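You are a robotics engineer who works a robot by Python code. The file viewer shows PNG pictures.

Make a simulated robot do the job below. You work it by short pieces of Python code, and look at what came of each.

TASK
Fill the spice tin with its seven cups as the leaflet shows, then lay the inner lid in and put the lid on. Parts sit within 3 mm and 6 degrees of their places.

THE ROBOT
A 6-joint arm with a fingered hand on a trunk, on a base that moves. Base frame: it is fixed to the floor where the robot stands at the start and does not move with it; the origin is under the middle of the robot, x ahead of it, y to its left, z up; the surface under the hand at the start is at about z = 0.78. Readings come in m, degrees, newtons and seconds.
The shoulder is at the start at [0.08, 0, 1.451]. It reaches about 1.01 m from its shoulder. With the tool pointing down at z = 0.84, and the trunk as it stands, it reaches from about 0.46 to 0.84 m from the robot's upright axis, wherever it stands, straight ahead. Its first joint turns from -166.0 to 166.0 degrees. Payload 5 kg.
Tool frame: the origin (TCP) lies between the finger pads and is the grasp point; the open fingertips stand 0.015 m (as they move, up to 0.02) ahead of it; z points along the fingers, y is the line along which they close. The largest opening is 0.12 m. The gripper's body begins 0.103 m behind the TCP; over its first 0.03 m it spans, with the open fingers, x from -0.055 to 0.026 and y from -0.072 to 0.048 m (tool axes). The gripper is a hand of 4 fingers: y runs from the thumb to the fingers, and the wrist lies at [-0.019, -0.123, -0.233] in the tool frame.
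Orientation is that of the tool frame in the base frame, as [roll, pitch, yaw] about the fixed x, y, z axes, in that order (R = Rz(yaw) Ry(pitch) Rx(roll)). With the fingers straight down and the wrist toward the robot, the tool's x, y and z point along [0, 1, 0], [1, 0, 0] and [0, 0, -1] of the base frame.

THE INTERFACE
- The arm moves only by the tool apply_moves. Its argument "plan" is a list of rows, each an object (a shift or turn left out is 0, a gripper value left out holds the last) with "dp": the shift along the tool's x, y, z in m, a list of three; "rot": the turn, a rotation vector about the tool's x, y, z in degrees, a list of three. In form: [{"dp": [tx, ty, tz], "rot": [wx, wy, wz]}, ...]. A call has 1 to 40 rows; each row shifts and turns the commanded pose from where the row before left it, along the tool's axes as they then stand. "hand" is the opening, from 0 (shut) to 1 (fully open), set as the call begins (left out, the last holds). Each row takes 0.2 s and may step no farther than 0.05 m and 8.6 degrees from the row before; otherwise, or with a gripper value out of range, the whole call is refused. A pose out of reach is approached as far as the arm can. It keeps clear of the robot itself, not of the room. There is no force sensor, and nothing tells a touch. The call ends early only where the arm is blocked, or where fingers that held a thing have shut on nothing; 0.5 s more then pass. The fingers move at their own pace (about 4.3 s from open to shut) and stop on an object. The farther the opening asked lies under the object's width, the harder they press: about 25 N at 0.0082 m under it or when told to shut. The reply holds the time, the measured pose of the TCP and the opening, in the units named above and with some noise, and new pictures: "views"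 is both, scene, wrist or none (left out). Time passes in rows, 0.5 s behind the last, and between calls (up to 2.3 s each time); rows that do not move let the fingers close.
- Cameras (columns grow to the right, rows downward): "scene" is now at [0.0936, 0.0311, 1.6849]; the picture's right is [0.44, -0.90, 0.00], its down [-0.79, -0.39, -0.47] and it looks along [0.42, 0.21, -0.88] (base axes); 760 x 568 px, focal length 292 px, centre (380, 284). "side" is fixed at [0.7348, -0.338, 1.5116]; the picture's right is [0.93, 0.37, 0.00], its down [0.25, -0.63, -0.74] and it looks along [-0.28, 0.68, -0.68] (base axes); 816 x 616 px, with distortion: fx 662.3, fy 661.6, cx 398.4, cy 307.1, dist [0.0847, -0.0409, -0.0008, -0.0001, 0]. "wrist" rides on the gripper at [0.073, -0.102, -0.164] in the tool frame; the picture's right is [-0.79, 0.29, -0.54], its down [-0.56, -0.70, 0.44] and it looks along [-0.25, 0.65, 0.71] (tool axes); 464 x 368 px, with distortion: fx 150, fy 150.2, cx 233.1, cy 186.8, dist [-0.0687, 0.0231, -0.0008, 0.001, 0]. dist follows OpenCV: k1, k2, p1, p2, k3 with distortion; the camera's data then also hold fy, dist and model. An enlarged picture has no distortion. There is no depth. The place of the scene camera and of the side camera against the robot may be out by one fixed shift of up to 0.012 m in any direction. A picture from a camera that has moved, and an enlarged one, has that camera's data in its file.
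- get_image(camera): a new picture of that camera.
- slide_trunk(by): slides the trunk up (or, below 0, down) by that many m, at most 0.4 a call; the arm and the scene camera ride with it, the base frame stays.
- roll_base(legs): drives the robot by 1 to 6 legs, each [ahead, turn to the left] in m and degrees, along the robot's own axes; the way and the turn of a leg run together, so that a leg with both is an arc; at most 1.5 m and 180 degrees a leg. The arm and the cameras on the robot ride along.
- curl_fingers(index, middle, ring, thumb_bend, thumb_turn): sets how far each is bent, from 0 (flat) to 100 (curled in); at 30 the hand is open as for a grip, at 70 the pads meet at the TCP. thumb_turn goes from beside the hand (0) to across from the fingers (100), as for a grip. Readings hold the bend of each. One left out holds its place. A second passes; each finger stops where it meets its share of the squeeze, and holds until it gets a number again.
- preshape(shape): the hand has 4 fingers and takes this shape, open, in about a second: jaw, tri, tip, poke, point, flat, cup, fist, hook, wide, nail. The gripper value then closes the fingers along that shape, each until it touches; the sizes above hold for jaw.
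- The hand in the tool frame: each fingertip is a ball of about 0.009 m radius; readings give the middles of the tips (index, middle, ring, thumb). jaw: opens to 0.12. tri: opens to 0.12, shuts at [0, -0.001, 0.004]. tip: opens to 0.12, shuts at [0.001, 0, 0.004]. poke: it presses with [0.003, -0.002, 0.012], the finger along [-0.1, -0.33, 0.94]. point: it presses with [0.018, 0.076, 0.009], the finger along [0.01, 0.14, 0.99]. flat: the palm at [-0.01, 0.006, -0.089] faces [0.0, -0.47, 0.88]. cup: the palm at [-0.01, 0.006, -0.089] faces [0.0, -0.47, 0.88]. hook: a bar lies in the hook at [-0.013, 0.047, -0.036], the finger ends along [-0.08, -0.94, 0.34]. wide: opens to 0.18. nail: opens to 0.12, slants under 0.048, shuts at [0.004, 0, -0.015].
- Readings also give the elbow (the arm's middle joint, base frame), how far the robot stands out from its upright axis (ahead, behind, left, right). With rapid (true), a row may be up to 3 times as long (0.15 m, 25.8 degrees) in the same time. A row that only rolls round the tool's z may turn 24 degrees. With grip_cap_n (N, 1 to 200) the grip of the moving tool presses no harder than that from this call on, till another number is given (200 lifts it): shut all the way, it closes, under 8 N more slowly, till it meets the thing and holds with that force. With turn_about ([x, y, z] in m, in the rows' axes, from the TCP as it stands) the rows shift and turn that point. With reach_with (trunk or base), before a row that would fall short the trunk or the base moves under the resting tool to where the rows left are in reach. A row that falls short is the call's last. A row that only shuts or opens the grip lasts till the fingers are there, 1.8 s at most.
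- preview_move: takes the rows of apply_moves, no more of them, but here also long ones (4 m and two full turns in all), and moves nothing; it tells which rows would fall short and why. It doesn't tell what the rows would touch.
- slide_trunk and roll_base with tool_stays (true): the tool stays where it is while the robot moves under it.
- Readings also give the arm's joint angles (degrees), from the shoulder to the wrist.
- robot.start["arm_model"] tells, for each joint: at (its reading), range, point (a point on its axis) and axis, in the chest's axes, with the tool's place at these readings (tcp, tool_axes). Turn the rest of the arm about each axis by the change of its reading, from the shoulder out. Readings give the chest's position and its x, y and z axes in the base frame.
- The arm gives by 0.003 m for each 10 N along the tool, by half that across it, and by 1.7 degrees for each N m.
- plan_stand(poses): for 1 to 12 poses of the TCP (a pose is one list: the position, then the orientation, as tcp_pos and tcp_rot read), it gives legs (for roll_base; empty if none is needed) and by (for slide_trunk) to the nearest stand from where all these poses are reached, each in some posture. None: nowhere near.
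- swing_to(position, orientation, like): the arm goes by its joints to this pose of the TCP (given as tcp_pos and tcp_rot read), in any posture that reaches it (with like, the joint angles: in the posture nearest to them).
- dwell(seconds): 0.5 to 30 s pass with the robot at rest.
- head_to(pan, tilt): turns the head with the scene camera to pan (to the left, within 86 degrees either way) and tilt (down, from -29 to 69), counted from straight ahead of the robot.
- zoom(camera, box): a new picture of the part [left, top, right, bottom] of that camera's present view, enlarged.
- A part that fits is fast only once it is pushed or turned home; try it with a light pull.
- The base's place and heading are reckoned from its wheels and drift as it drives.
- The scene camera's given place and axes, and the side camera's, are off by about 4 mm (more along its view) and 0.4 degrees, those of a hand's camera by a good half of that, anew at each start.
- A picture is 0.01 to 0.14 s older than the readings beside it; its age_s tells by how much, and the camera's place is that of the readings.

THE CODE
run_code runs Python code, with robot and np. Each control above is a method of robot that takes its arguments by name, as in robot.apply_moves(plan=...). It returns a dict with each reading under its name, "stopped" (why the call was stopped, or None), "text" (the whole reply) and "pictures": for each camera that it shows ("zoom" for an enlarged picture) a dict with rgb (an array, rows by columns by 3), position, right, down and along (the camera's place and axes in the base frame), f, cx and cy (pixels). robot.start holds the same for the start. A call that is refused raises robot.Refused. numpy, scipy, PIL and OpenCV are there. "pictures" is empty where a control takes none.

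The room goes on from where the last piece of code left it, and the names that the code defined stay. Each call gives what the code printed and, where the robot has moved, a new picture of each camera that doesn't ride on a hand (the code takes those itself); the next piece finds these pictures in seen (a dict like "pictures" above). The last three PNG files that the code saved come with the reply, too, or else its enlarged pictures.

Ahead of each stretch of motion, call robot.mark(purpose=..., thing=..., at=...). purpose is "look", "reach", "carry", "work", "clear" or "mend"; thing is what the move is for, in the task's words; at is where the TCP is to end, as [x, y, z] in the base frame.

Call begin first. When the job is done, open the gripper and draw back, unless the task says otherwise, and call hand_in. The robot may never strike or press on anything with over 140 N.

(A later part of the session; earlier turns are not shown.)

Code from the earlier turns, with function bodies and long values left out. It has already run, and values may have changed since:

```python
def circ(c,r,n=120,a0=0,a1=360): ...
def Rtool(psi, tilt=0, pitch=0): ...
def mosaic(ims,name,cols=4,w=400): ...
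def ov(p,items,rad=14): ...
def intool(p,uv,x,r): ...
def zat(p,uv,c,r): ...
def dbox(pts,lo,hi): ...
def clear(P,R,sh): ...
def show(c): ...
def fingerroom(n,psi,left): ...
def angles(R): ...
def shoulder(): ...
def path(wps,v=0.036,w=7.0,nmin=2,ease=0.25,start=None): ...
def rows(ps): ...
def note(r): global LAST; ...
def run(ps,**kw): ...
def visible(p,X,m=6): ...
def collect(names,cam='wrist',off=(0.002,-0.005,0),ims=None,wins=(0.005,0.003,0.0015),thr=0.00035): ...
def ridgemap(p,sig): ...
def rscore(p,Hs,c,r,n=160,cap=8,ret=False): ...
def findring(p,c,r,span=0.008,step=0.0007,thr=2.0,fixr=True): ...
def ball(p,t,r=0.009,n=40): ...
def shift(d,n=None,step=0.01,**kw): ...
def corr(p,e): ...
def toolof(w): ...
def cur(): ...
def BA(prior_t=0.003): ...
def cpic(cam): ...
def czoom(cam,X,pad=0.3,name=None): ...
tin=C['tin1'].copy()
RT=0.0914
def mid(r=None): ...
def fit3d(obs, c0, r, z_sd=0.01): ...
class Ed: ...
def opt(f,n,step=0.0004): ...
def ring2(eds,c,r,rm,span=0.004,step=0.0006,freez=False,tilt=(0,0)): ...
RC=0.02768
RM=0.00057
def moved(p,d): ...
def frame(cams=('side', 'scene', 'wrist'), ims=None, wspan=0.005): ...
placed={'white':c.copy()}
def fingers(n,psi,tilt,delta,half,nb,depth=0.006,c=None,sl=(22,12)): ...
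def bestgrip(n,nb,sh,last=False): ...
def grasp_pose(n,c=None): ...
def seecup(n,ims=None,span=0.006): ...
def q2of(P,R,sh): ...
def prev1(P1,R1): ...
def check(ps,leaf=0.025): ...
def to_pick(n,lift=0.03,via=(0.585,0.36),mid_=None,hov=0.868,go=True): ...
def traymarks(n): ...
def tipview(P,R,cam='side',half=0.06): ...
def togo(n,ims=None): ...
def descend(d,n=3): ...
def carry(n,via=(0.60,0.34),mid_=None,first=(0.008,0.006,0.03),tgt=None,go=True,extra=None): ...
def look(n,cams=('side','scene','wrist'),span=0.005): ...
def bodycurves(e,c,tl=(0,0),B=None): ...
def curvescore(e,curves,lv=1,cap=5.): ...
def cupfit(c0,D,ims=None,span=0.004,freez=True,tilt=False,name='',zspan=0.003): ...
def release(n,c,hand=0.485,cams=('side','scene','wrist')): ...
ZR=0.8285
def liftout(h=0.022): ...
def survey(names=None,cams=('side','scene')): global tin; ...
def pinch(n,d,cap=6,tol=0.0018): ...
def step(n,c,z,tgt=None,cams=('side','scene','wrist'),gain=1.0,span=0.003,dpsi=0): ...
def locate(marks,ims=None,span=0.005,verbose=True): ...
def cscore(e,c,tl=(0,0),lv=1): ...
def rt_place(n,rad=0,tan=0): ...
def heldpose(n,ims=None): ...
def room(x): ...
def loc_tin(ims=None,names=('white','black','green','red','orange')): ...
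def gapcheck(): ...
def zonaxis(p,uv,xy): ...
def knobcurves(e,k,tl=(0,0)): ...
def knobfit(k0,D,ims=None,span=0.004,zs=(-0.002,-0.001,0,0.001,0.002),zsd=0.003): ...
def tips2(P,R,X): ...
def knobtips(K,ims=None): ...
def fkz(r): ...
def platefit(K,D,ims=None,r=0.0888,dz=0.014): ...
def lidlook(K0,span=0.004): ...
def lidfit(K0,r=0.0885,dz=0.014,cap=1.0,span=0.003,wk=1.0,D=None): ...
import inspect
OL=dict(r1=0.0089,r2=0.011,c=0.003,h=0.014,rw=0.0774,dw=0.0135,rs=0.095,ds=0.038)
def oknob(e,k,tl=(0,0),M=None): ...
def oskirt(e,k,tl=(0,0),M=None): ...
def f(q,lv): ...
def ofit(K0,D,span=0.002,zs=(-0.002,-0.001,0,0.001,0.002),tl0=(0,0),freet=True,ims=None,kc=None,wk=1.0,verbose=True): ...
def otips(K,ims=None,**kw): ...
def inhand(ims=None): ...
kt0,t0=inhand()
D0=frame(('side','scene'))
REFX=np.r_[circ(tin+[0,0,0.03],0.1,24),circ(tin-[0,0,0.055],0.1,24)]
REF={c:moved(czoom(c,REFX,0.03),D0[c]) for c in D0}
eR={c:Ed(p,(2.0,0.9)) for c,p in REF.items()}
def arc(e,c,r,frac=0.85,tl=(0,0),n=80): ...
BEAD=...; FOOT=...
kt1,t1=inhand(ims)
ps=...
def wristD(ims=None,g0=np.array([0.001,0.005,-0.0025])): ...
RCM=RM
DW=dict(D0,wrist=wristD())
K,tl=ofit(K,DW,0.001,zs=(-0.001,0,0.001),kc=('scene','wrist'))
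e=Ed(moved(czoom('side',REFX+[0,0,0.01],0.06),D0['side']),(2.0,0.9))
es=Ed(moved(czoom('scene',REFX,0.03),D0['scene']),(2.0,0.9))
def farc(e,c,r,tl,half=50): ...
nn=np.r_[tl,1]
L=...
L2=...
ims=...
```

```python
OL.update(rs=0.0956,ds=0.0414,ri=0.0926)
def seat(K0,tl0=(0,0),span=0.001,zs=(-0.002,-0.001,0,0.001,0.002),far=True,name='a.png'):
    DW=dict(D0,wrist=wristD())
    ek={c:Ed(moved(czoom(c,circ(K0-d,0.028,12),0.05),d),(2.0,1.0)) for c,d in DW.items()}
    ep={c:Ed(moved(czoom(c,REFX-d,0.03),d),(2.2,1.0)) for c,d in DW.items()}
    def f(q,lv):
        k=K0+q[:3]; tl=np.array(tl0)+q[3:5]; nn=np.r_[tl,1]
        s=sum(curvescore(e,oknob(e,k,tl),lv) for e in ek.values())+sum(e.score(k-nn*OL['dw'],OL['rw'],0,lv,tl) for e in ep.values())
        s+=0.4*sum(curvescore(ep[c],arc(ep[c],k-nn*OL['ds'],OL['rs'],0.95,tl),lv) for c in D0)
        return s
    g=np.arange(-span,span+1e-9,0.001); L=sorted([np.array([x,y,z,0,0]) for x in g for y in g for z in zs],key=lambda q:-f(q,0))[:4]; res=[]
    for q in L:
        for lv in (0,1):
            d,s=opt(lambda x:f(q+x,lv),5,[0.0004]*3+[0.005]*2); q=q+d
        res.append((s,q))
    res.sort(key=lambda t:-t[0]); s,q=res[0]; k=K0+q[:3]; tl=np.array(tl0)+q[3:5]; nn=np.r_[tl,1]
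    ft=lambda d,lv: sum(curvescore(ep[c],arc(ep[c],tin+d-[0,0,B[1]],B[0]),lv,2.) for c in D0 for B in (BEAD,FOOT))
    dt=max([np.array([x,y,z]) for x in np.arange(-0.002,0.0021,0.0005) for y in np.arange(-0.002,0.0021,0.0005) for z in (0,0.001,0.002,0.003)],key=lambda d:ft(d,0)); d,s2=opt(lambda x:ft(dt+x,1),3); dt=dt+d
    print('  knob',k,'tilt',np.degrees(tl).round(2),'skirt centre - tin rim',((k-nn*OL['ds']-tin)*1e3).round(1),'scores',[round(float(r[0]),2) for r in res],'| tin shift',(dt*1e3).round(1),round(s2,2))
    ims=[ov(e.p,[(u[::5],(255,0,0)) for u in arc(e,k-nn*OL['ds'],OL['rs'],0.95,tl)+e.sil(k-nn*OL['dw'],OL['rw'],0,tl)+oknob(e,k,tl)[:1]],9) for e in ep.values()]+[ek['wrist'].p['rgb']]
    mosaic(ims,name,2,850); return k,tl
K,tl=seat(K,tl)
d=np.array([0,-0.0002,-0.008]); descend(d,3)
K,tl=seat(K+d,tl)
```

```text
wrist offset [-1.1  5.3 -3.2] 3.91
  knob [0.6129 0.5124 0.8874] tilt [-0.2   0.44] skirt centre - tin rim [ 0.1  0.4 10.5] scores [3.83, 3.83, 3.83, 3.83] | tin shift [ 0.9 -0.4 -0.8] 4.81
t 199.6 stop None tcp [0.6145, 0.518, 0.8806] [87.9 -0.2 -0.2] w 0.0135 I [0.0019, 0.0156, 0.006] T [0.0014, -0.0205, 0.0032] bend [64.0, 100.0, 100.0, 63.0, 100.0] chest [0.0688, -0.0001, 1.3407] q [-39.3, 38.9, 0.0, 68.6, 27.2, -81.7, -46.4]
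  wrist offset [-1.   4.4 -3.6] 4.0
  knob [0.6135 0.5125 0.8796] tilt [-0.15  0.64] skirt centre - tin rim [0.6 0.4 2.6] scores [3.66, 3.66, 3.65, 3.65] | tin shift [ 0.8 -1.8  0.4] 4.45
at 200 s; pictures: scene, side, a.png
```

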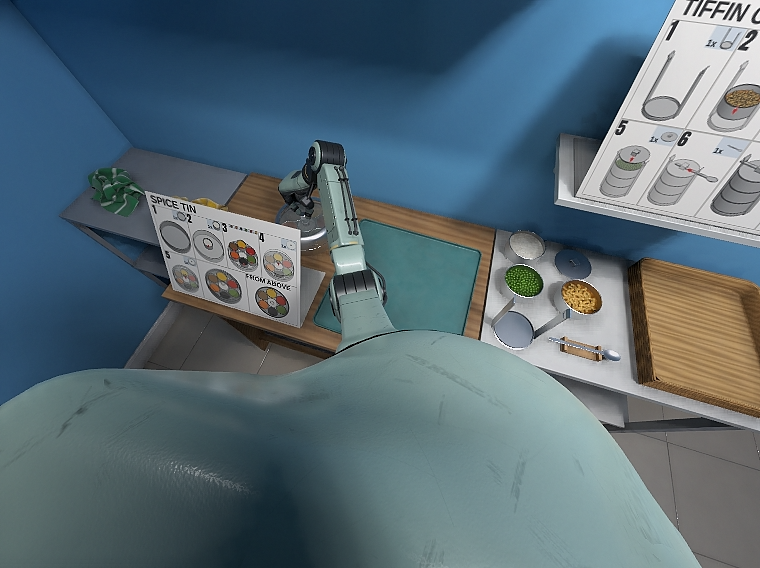

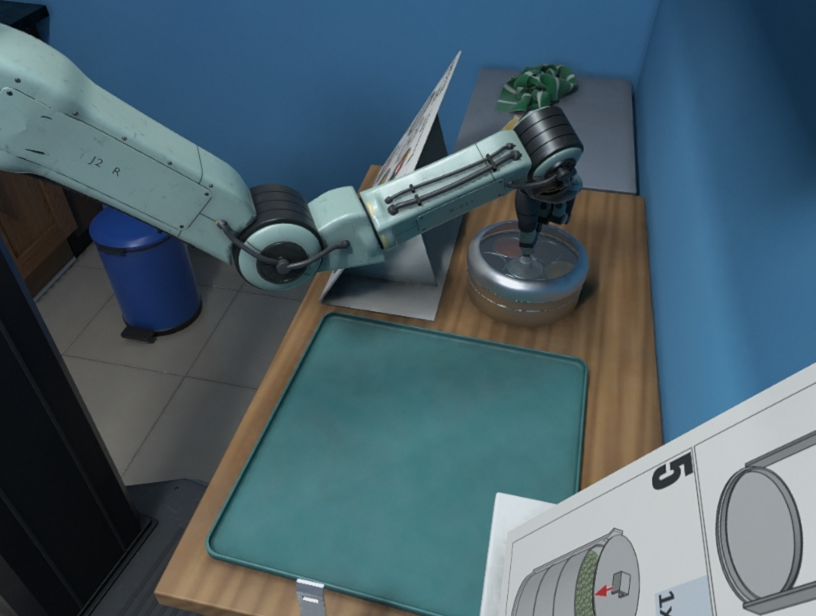

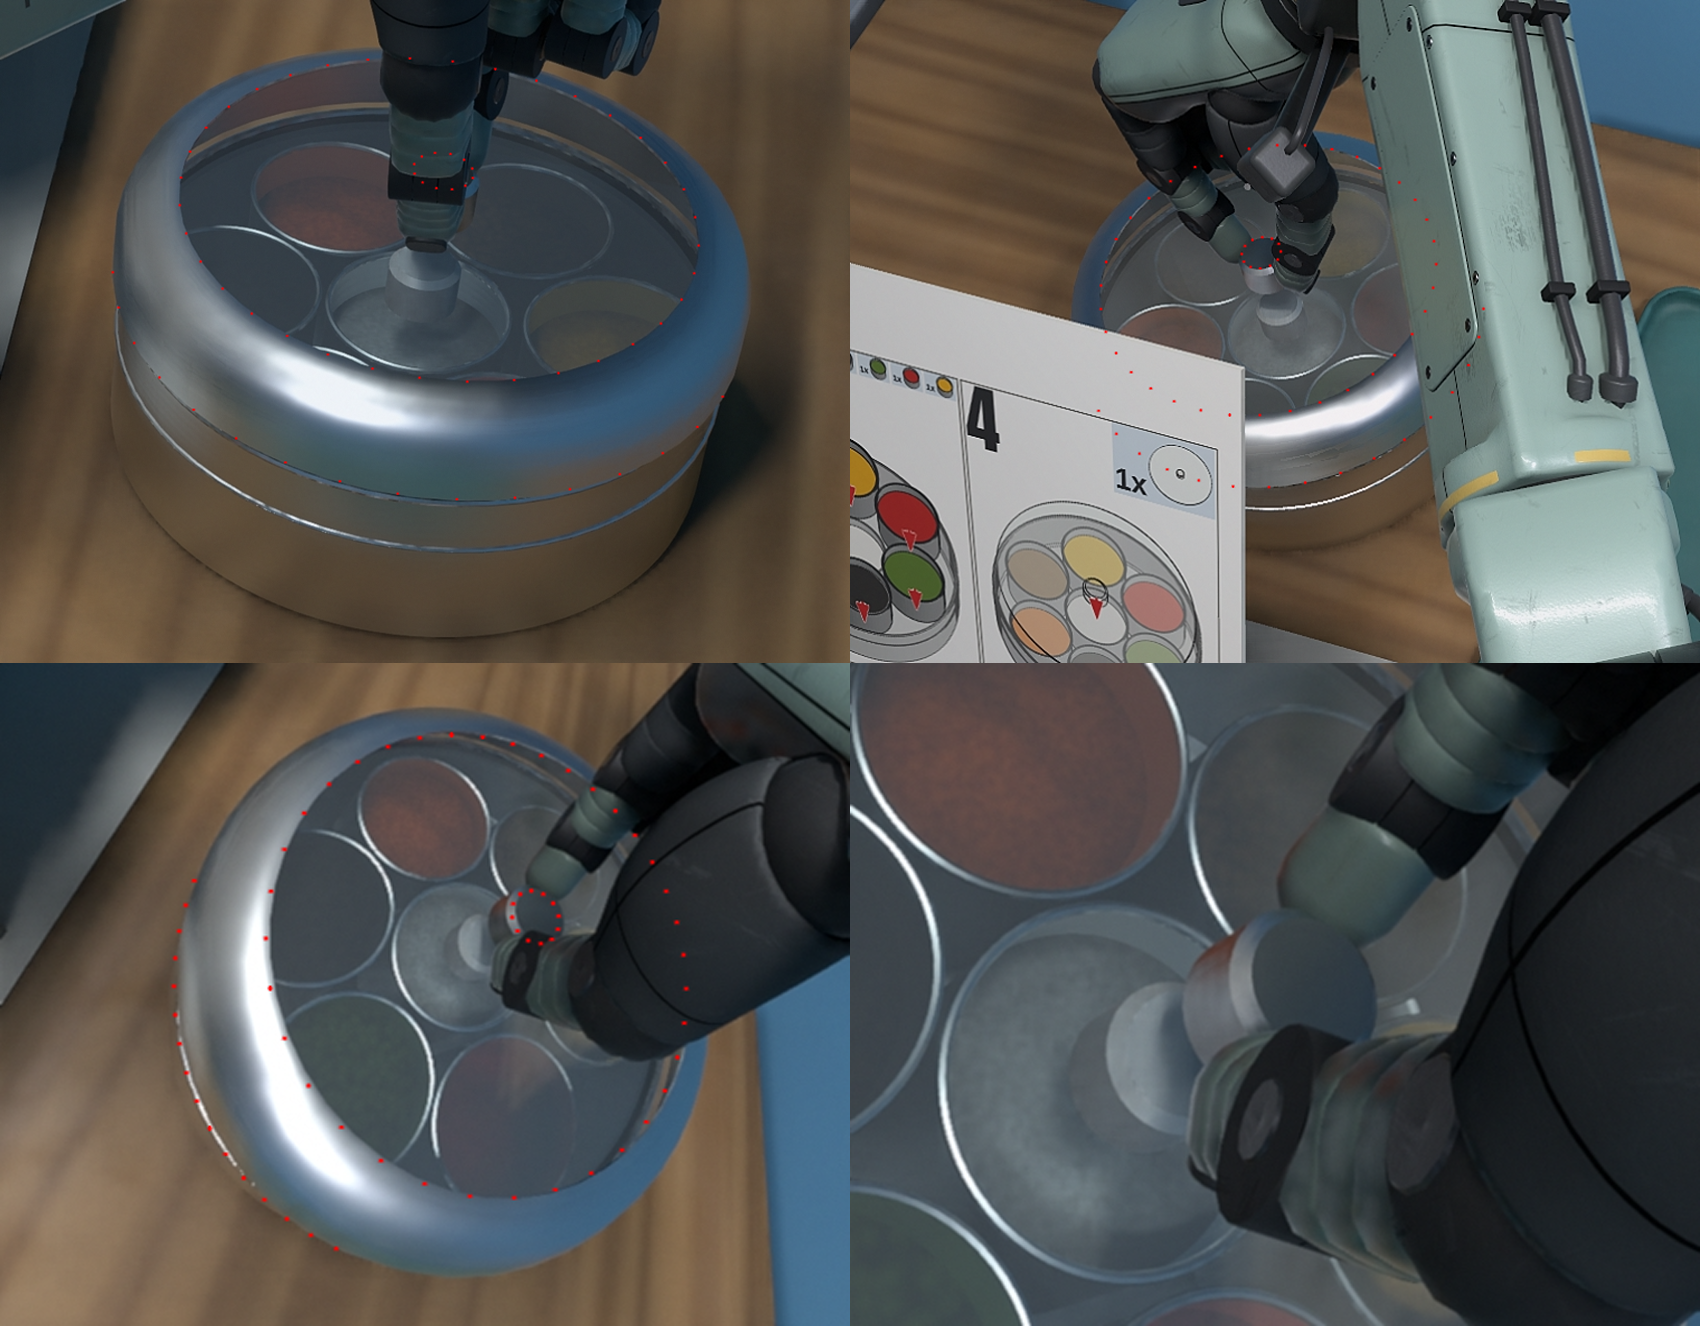

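```python
P,R=cur(); a=angles(R); R2_=Rtool(a[0],a[1],a[2]-0.3)
run([(P,R),(P+[-0.0005,-0.0003,-0.001],R2_),(P+[-0.0005,-0.0003,-0.003],R2_),(P+[-0.0005,-0.0003,-0.0055],R2_),(P+[-0.0005,-0.0003,-0.008],R2_)])
K,tl=seat(K+[-0.0005,-0.0003,-0.006],(0,0),zs=np.arange(-0.003,0.0041,0.001))
```

```text
t 200.7 stop None tcp [0.6142, 0.5184, 0.873] [87.9 -0.2 -0.2] w 0.0131 I [0.0017, 0.0139, 0.0054] T [-0.0002, -0.0209, 0.0045] bend [65.0, 100.0, 100.0, 63.0, 100.0] chest [0.0688, -0.0001, 1.3407] q [-39.3, 38.6, 0.0, 67.7, 27.2, -80.7, -46.9]
  wrist offset [-0.6  3.  -4.4] 4.11
  knob [0.6138 0.5119 0.8717] tilt [-0.2 -0.6] skirt centre - tin rim [ 1.   0.7 -5.2] scores [3.7, 3.7, 3.7, 3.7] | tin shift [ 1.  -0.9 -0.4] 4.53
at 201 s; pictures: scene, side, a.png
```

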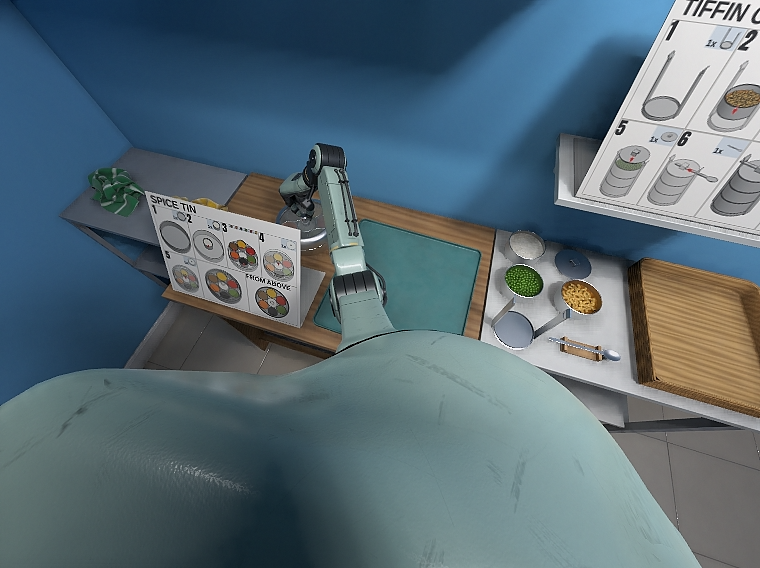

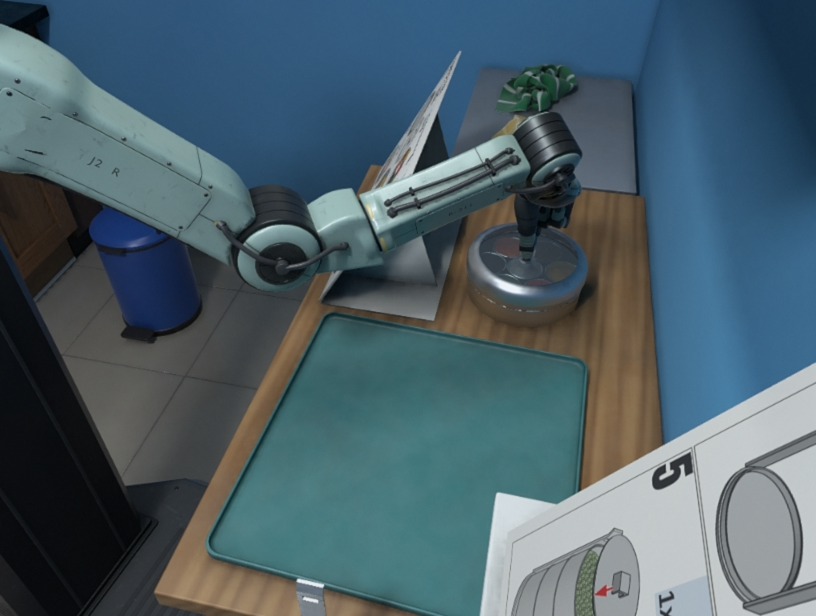

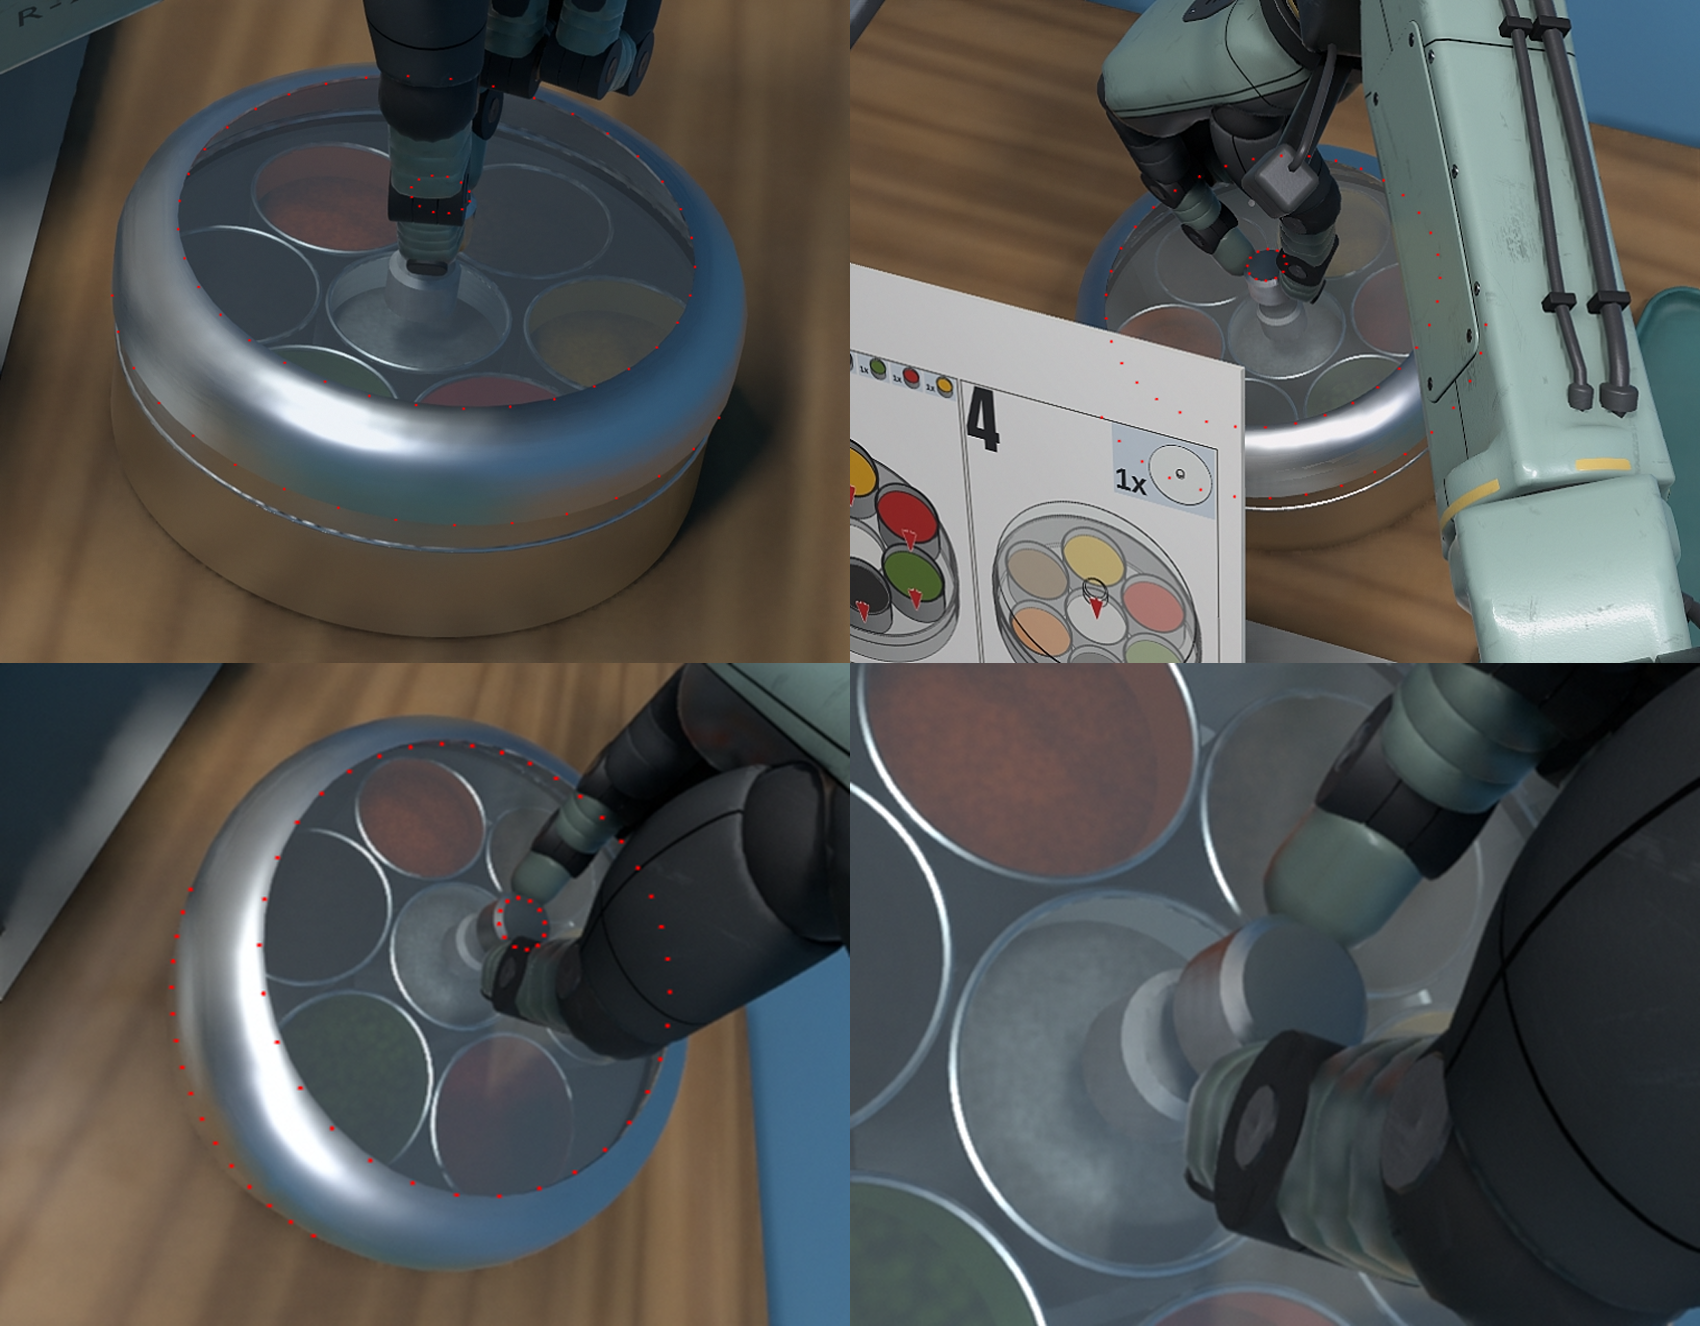

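```python
P,R=cur()
robot.mark(purpose='work',thing='lid',at=(P+[0,0,-0.009]).tolist())
ZC=K[2]   # commanded knob height, unloaded
def press(dz,n,dxy=(0,0),**kw):
    global ZC,K,tl
    shift([dxy[0],dxy[1],dz],n,**kw); ZC+=dz
    lo,hi=sorted((0,dz)); K,tl=seat(K,(0,0),zs=np.arange(lo-0.001,hi+0.0011,0.001)); print('  commanded %.4f actual %.4f  lag %.1f mm'%(ZC,K[2],(K[2]-ZC)*1e3))
press(-0.010,4,(-0.0005,-0.0002))
```

```text
t 201.6 stop None tcp [0.6145, 0.5172, 0.8665] [88.  -0.3 -0.3] w 0.0132 I [0.0017, 0.0139, 0.0054] T [-0.0003, -0.0206, 0.0026] bend [65.0, 100.0, 100.0, 63.0, 100.0] chest [0.069, 0.0006, 1.3419] q [-39.3, 38.3, 0.0, 67.0, 27.4, -79.7, -47.5]
  wrist offset [-0.4  4.3 -1.4] 4.88
  knob [0.6131 0.5113 0.864 ] tilt [-0.17 -0.73] skirt centre - tin rim [  0.2   0.2 -12.9] scores [4.46, 4.46, 4.46, 4.46] | tin shift [ 0.7 -1.9  0.4] 3.77
  commanded 0.8617 actual 0.8640  lag 2.3 mm
at 202 s; pictures: scene, side, a.png
```

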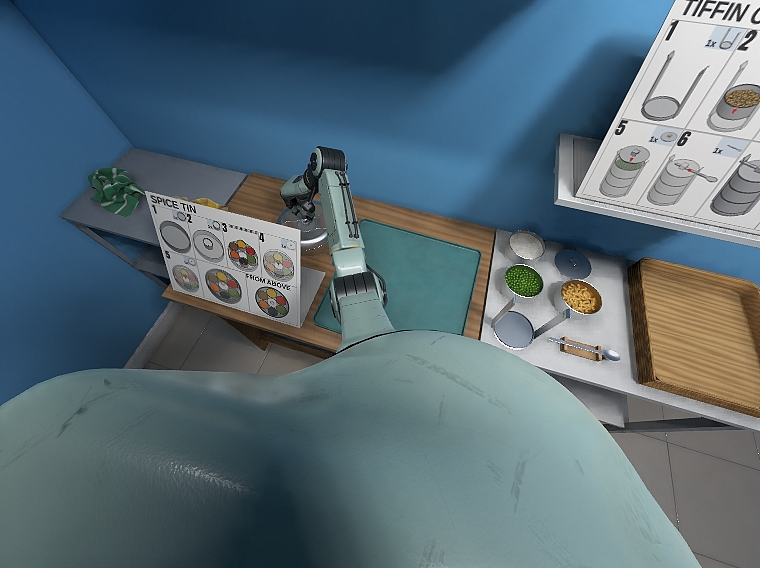

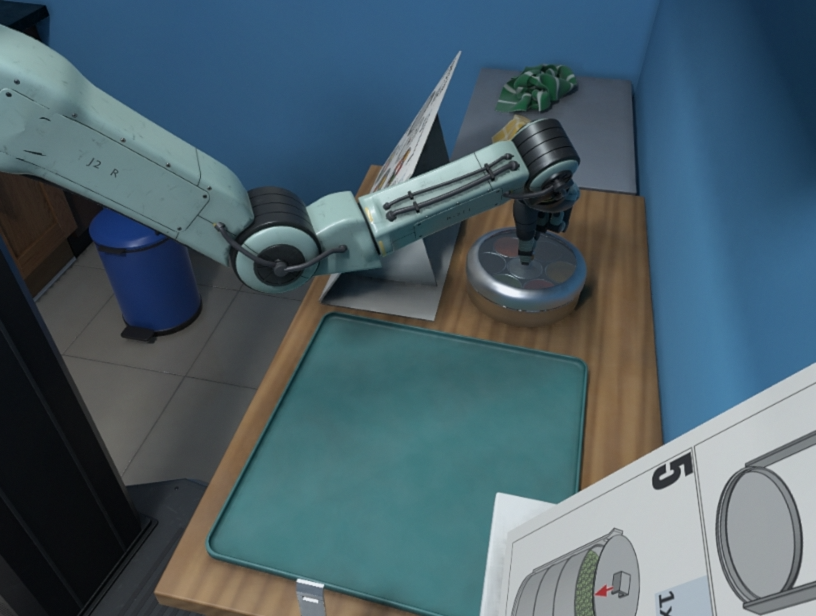

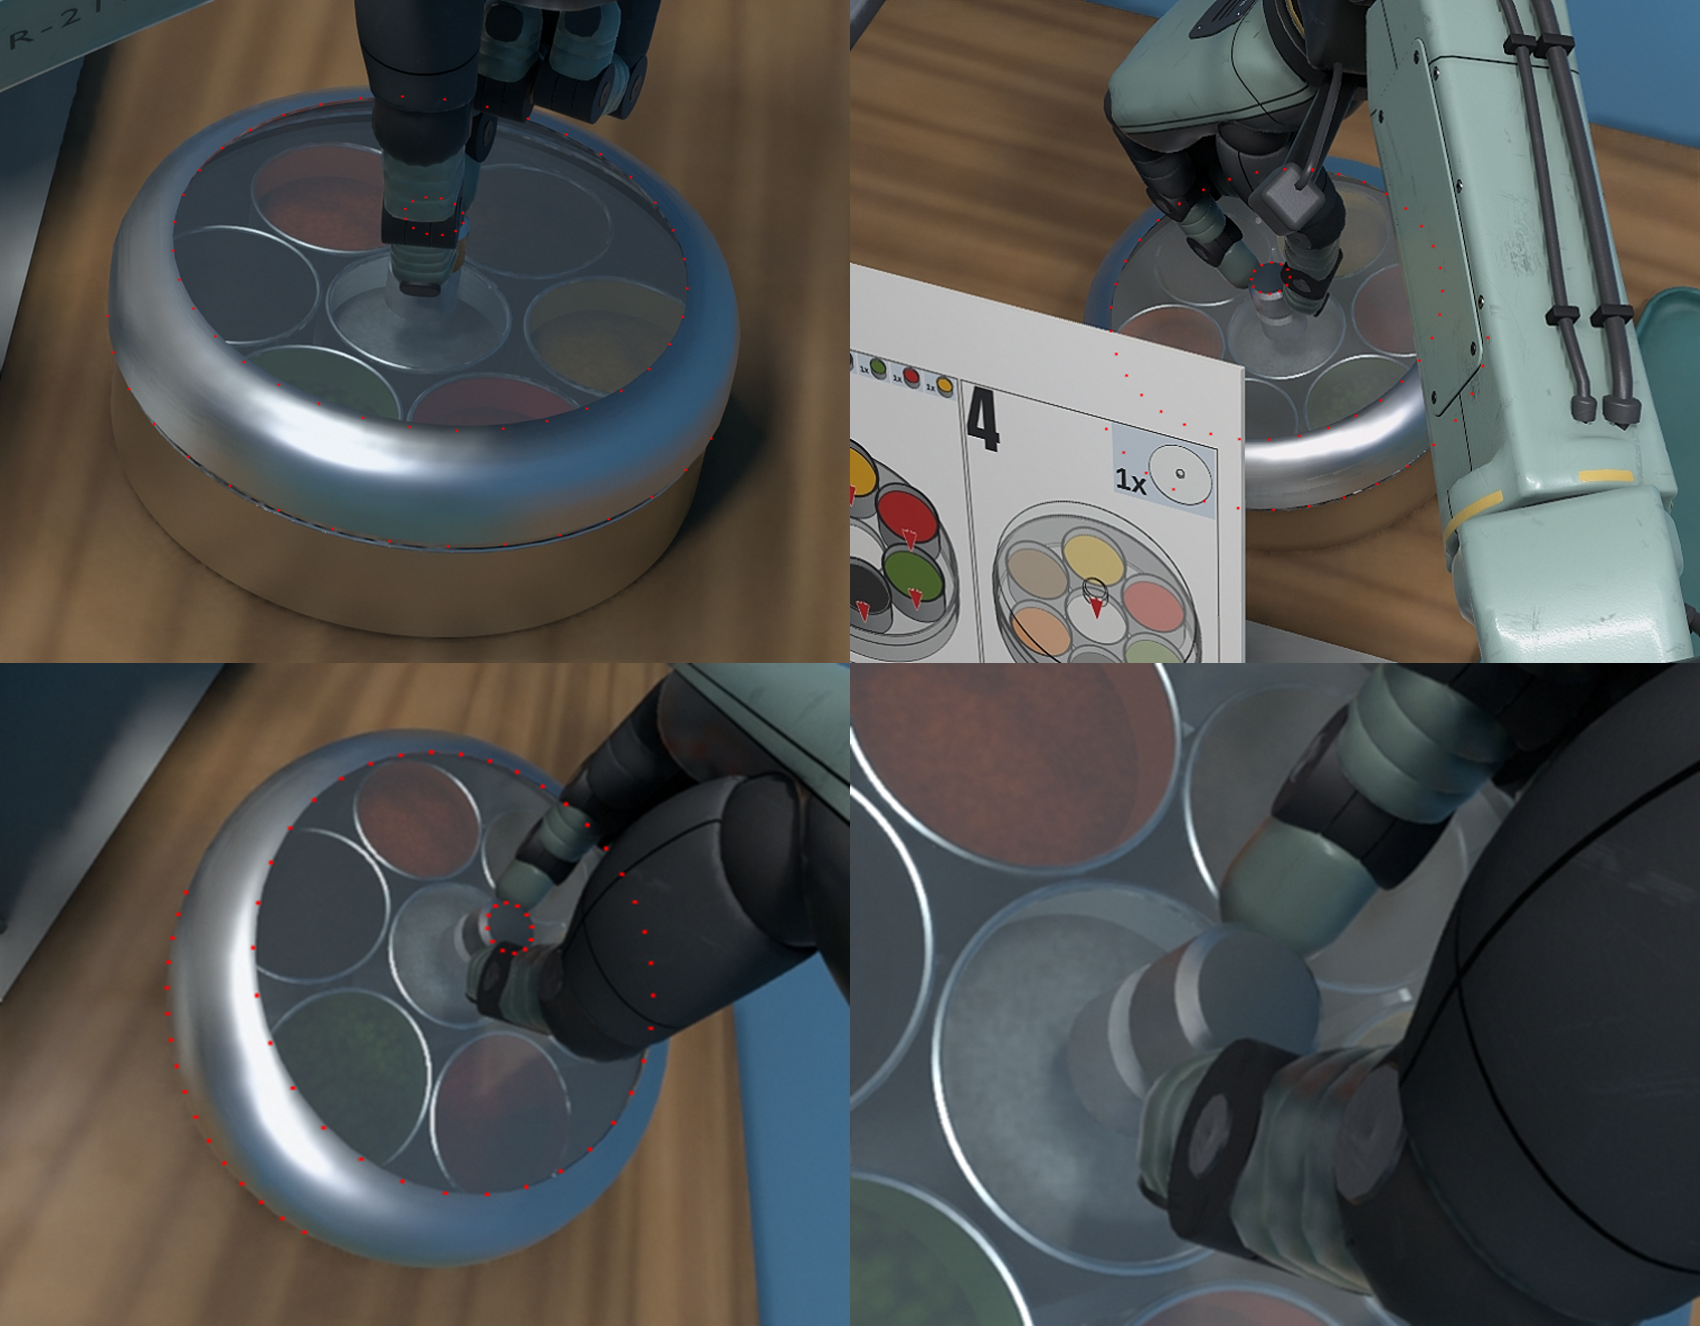

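```python
press(-0.008,4)
```

```text
t 202.6 stop None tcp [0.6151, 0.5189, 0.8659] [88.  -0.3 -0.8] w 0.014 I [0.0017, 0.0139, 0.0054] T [-0.0003, -0.0206, 0.0026] bend [66.0, 100.0, 100.0, 63.0, 100.0] chest [0.0676, -0.0015, 1.3414] q [-39.3, 38.4, 0.0, 66.4, 27.7, -79.0, -47.8]
  wrist offset [-1.4  4.  -0.6] 5.04
  knob [0.6131 0.5115 0.8643] tilt [-0.36 -0.21] skirt centre - tin rim [  0.4   0.  -12.6] scores [4.46, 4.46, 4.46, 4.46] | tin shift [ 1.3 -5.2  3.5] 4.11
  commanded 0.8537 actual 0.8643  lag 10.6 mm
at 203 s; pictures: scene, side, a.png
```

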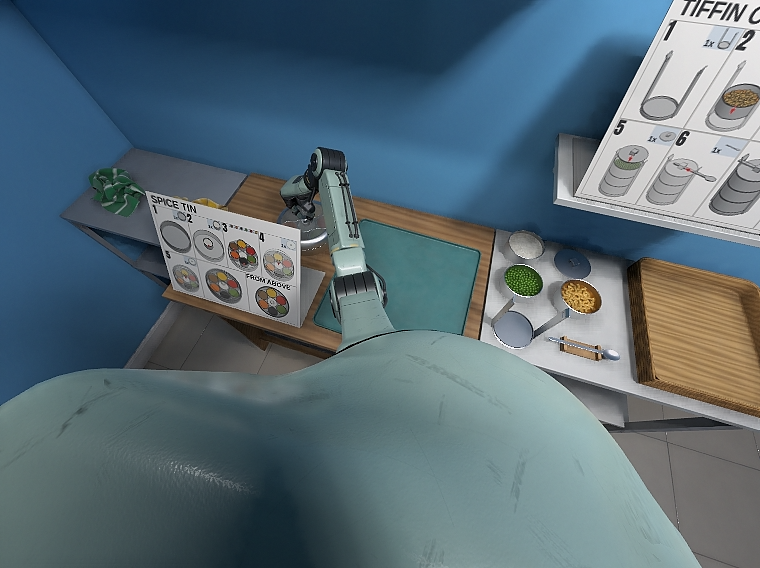

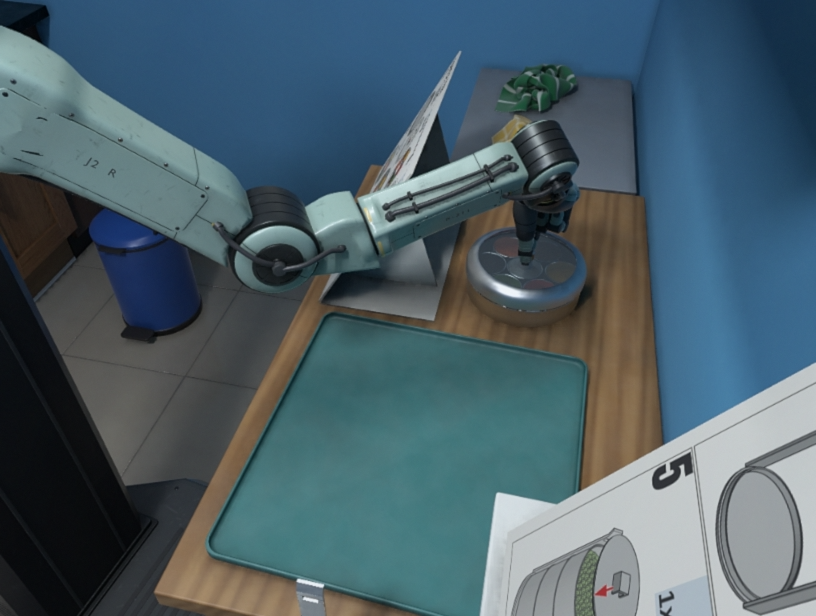

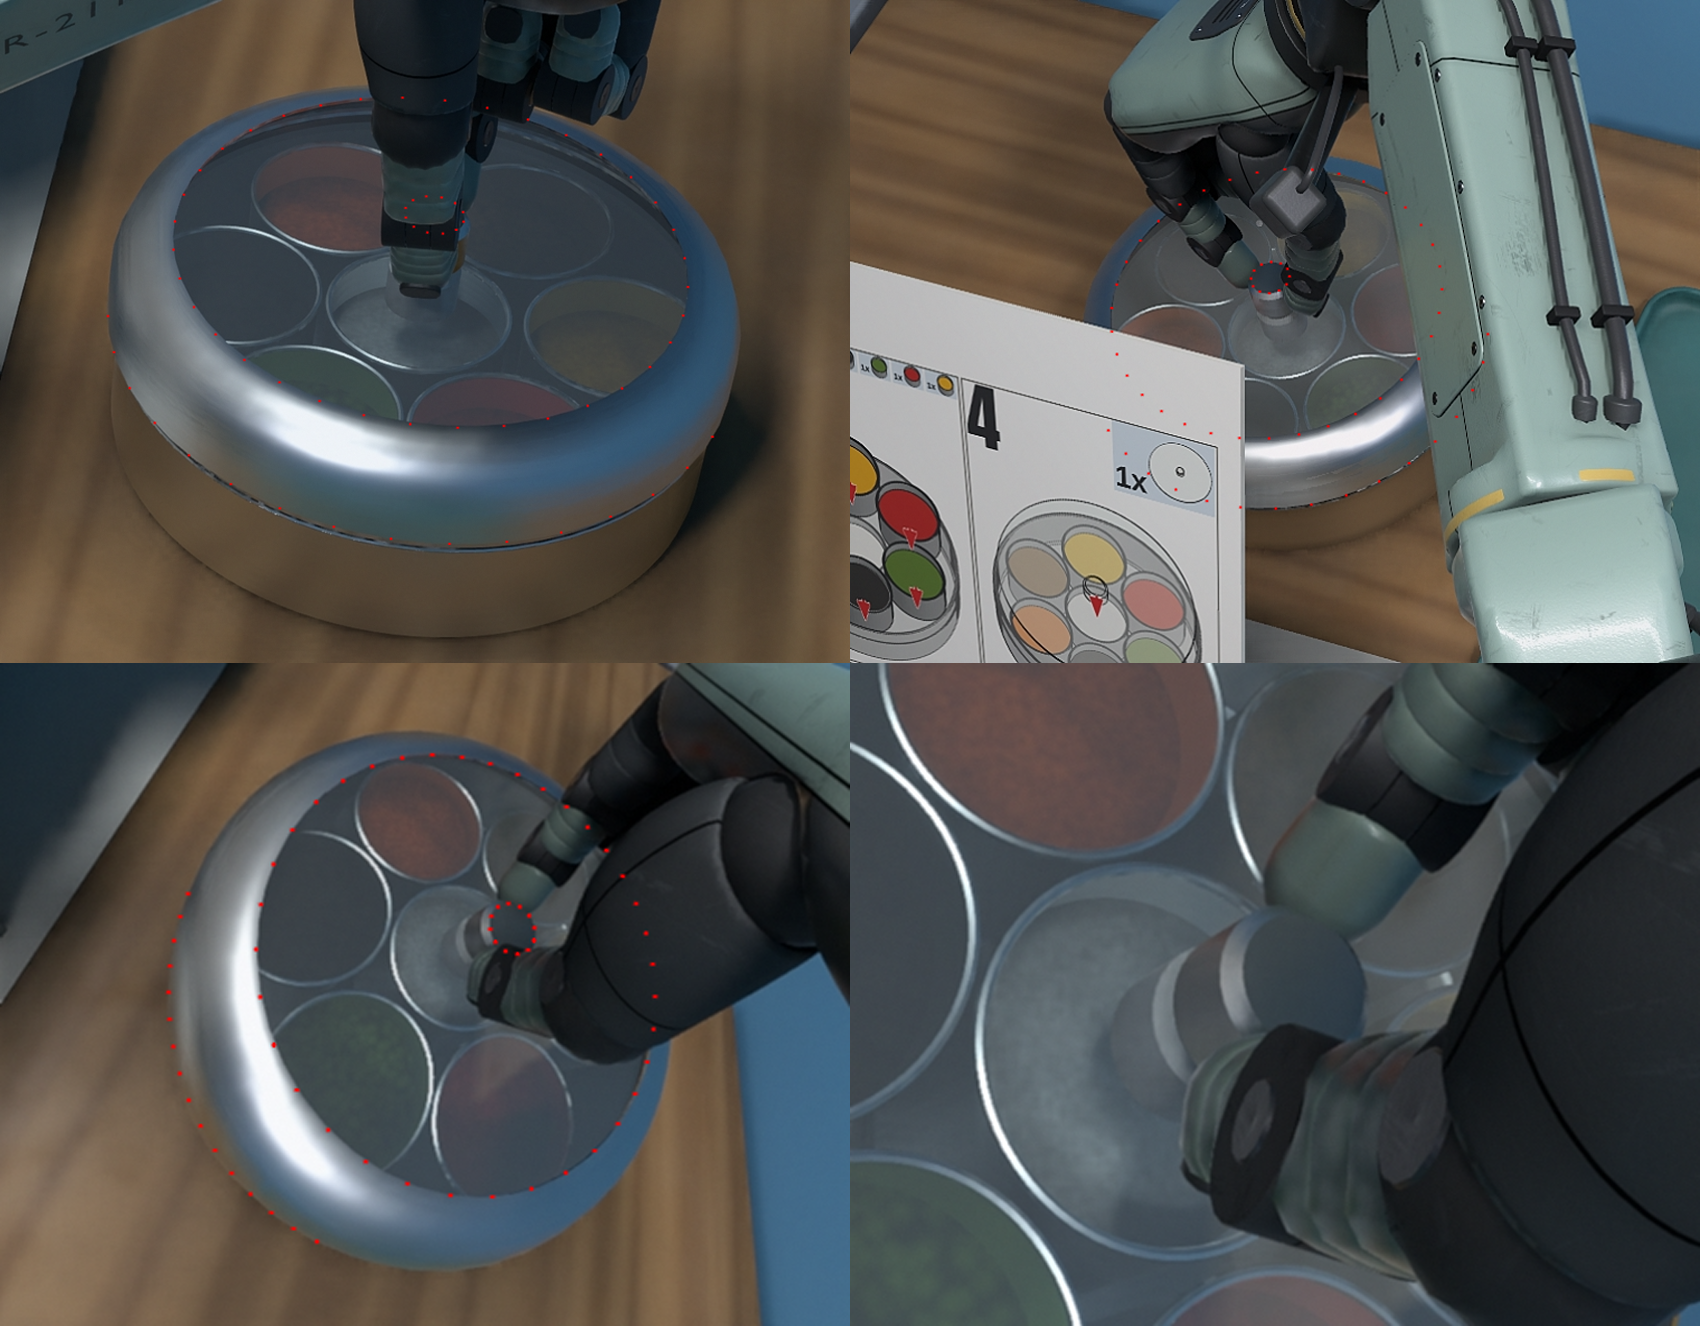

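```python
from PIL import Image
a=robot.zoom(camera='scene',box=[160,250,250,312])['pictures']['zoom']['rgb']
b=robot.zoom(camera='scene',box=[195,262,300,325])['pictures']['zoom']['rgb']
c=robot.zoom(camera='side',box=[460,225,596,330])['pictures']['zoom']['rgb']
S0=czoom('side',REFX,0.03)
mosaic([a,b,c],'a.png',2,950)
```

```text
at 203 s; pictures: a.png
```

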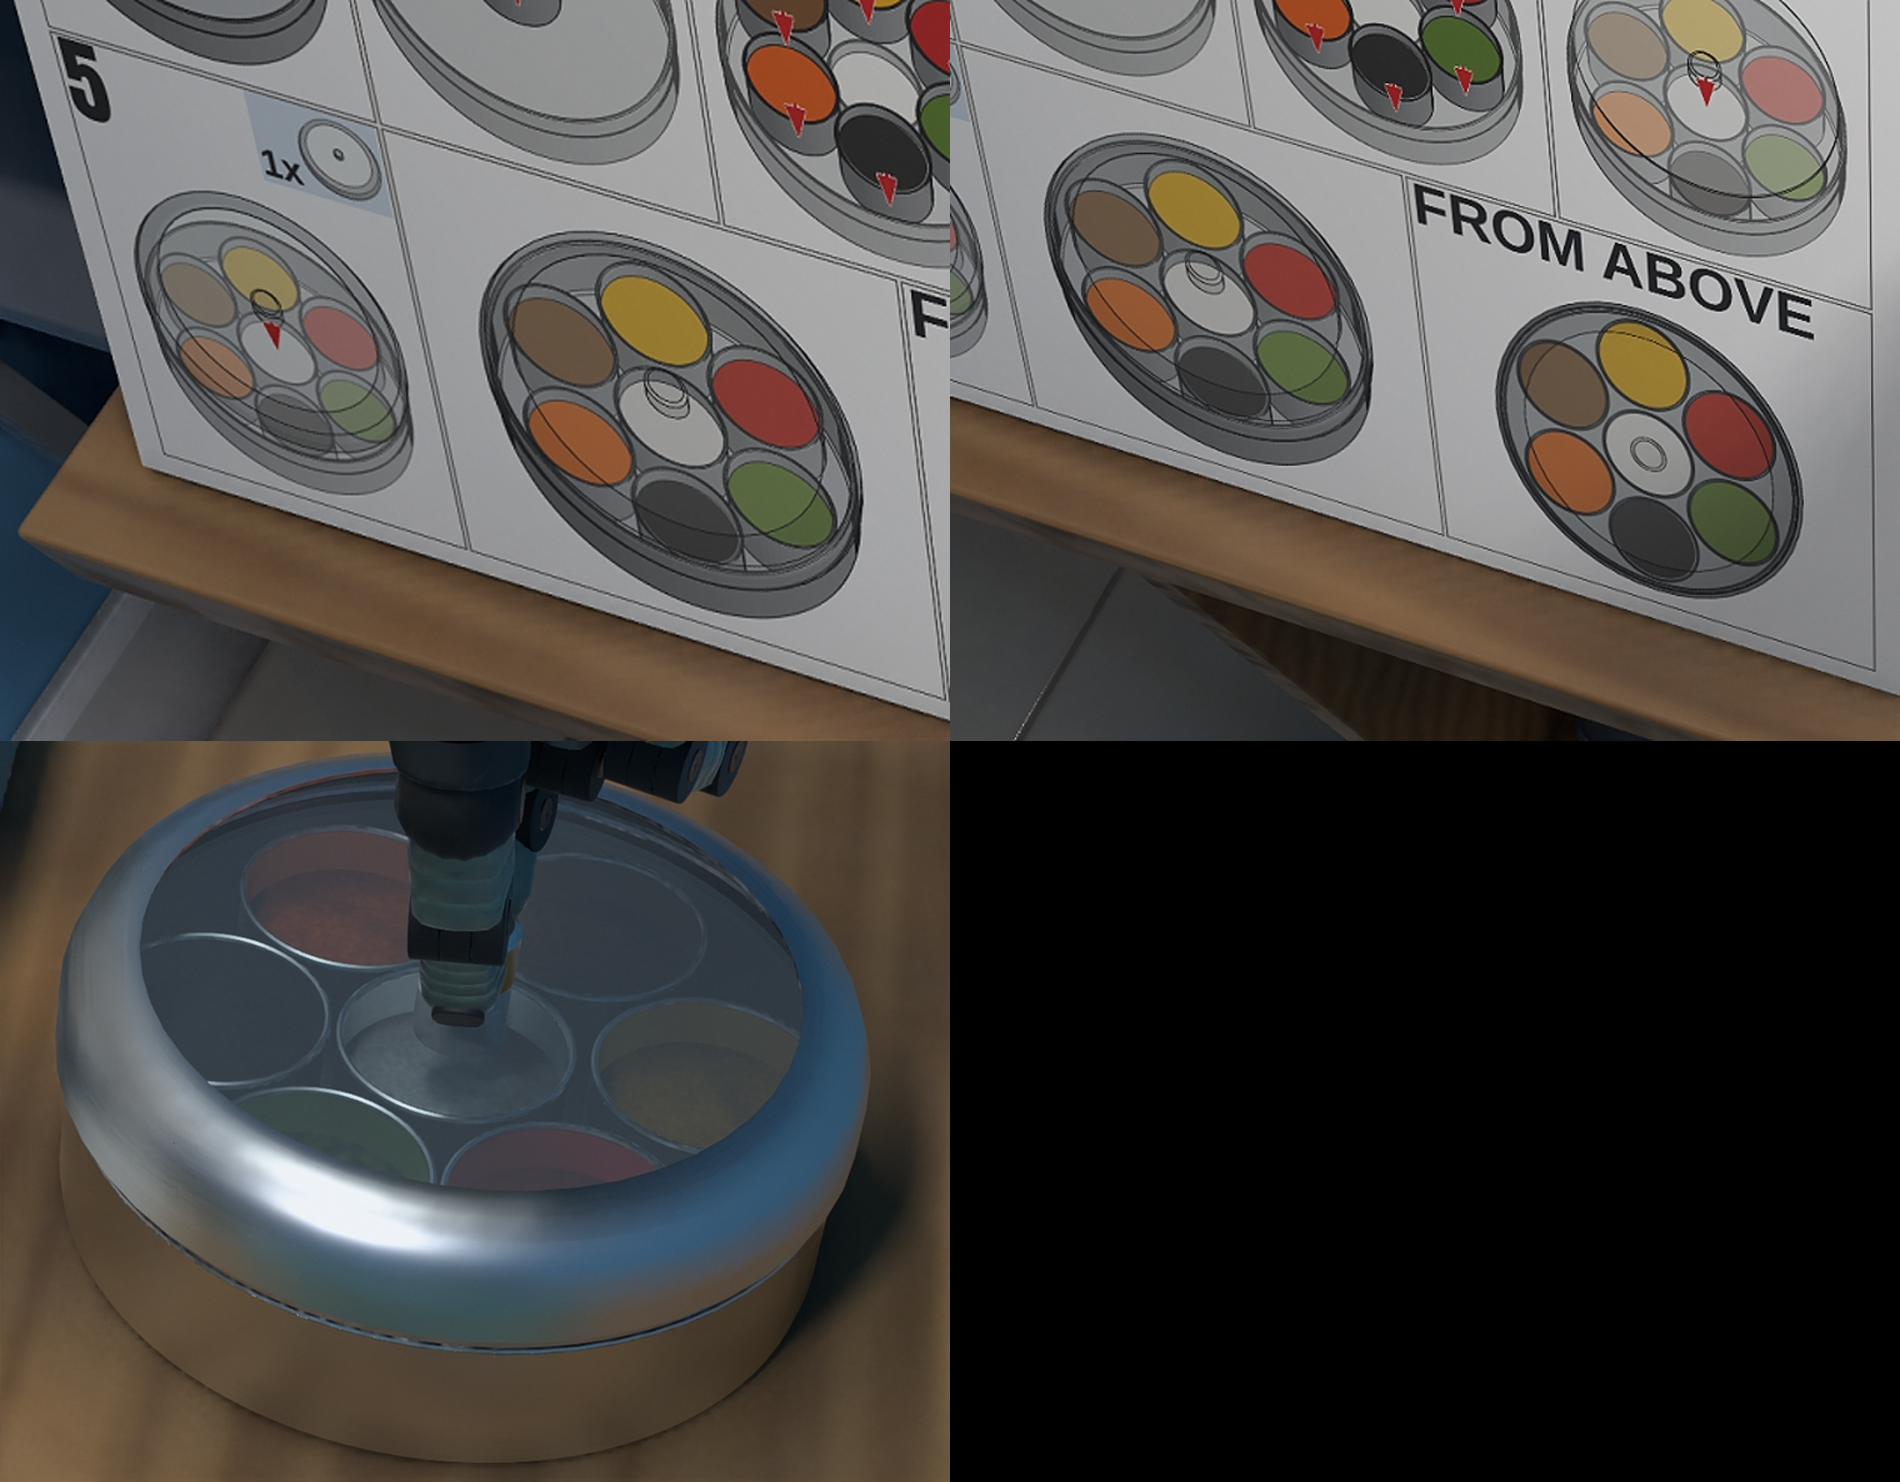

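```python
KS=np.array([0.6131,0.5114,0.8641])
def rise(p0,p1):
    # upward shift (mm) of lid and tin between two side zooms, by matching edge profiles
    e0,e1=Ed(moved(p0,D0['side']),(1.2,1.2)),Ed(moved(p1,D0['side']),(1.2,1.2)); out={}
    items={'window':lambda e,z:e.sil(KS+[0,0,z-OL['dw']],OL['rw'],0),'skirt':lambda e,z:arc(e,KS+[0,0,z-OL['ds']+0.0005],OL['rs']),'foot':lambda e,z:arc(e,tin+[0,0,z-FOOT[1]],FOOT[0],n=200),
      'cups':lambda e,z:sum([e.sil(np.r_[placed[n][:2],ZR+z],RC,0) for n in ('orange','white')],[])}
    for n,fn in items.items():
        prof=lambda e,z: np.concatenate([e.samp(e.G[1][1],np.concatenate(fn(e,z+o))) for o in np.arange(-0.0008,0.00081,0.0004)]).ravel()
        a=np.tanh(prof(e0,0)/6); zs=np.arange(-0.003,0.008,0.0001); cc=[np.corrcoef(a,np.tanh(prof(e1,z)/6))[0,1] for z in zs]; i=int(np.argmax(cc)); out[n]=(round(zs[i]*1e3,1),round(cc[i],2))
    print('  rise',{k:(float(a),float(b)) for k,(a,b) in out.items()}); return out
P,R=cur()
robot.mark(purpose='work',thing='lid',at=(P+[0,0,0.002]).tolist())
shift([0,0,0.013],5); ZC+=0.013
S1=czoom('side',REFX,0.03); rise(S0,S1)
K,tl=seat(KS,(0,0),zs=np.arange(-0.001,0.0041,0.001)); print(ZC); inhand()
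mosaic([S0['rgb'],S1['rgb']],'b.png',2,950)
```

```text
t 203.9 stop None tcp [0.6145, 0.5175, 0.8659] [88.  -0.1 -0.1] w 0.0138 I [0.0017, 0.0139, 0.0054] T [-0.0003, -0.0206, 0.0026] bend [65.0, 100.0, 100.0, 63.0, 100.0] chest [0.0682, 0.0014, 1.3418] q [-39.3, 38.2, 0.0, 67.4, 27.3, -80.1, -47.3]
  rise {'window': (0.4, 0.91), 'skirt': (0.2, 0.94), 'foot': (-0.1, 0.97), 'cups': (-0.1, 0.87)}
  wrist offset [-0.3  5.4 -3.9] 4.41
  knob [0.6134 0.5101 0.8661] tilt [-0.33 -0.44] skirt centre - tin rim [  0.6  -1.3 -10.9] scores [3.94, 3.94, 3.94, 3.94] | tin shift [ 0.9 -2.7  2.5] 4.75
0.8666981317918226
  knob in tool [ 1.4 -2.7  3.2] lid tilt in tool [0.09 0.16] in base [-0.19 -0.02]
at 204 s; pictures: scene, side, a.png, b.png
```

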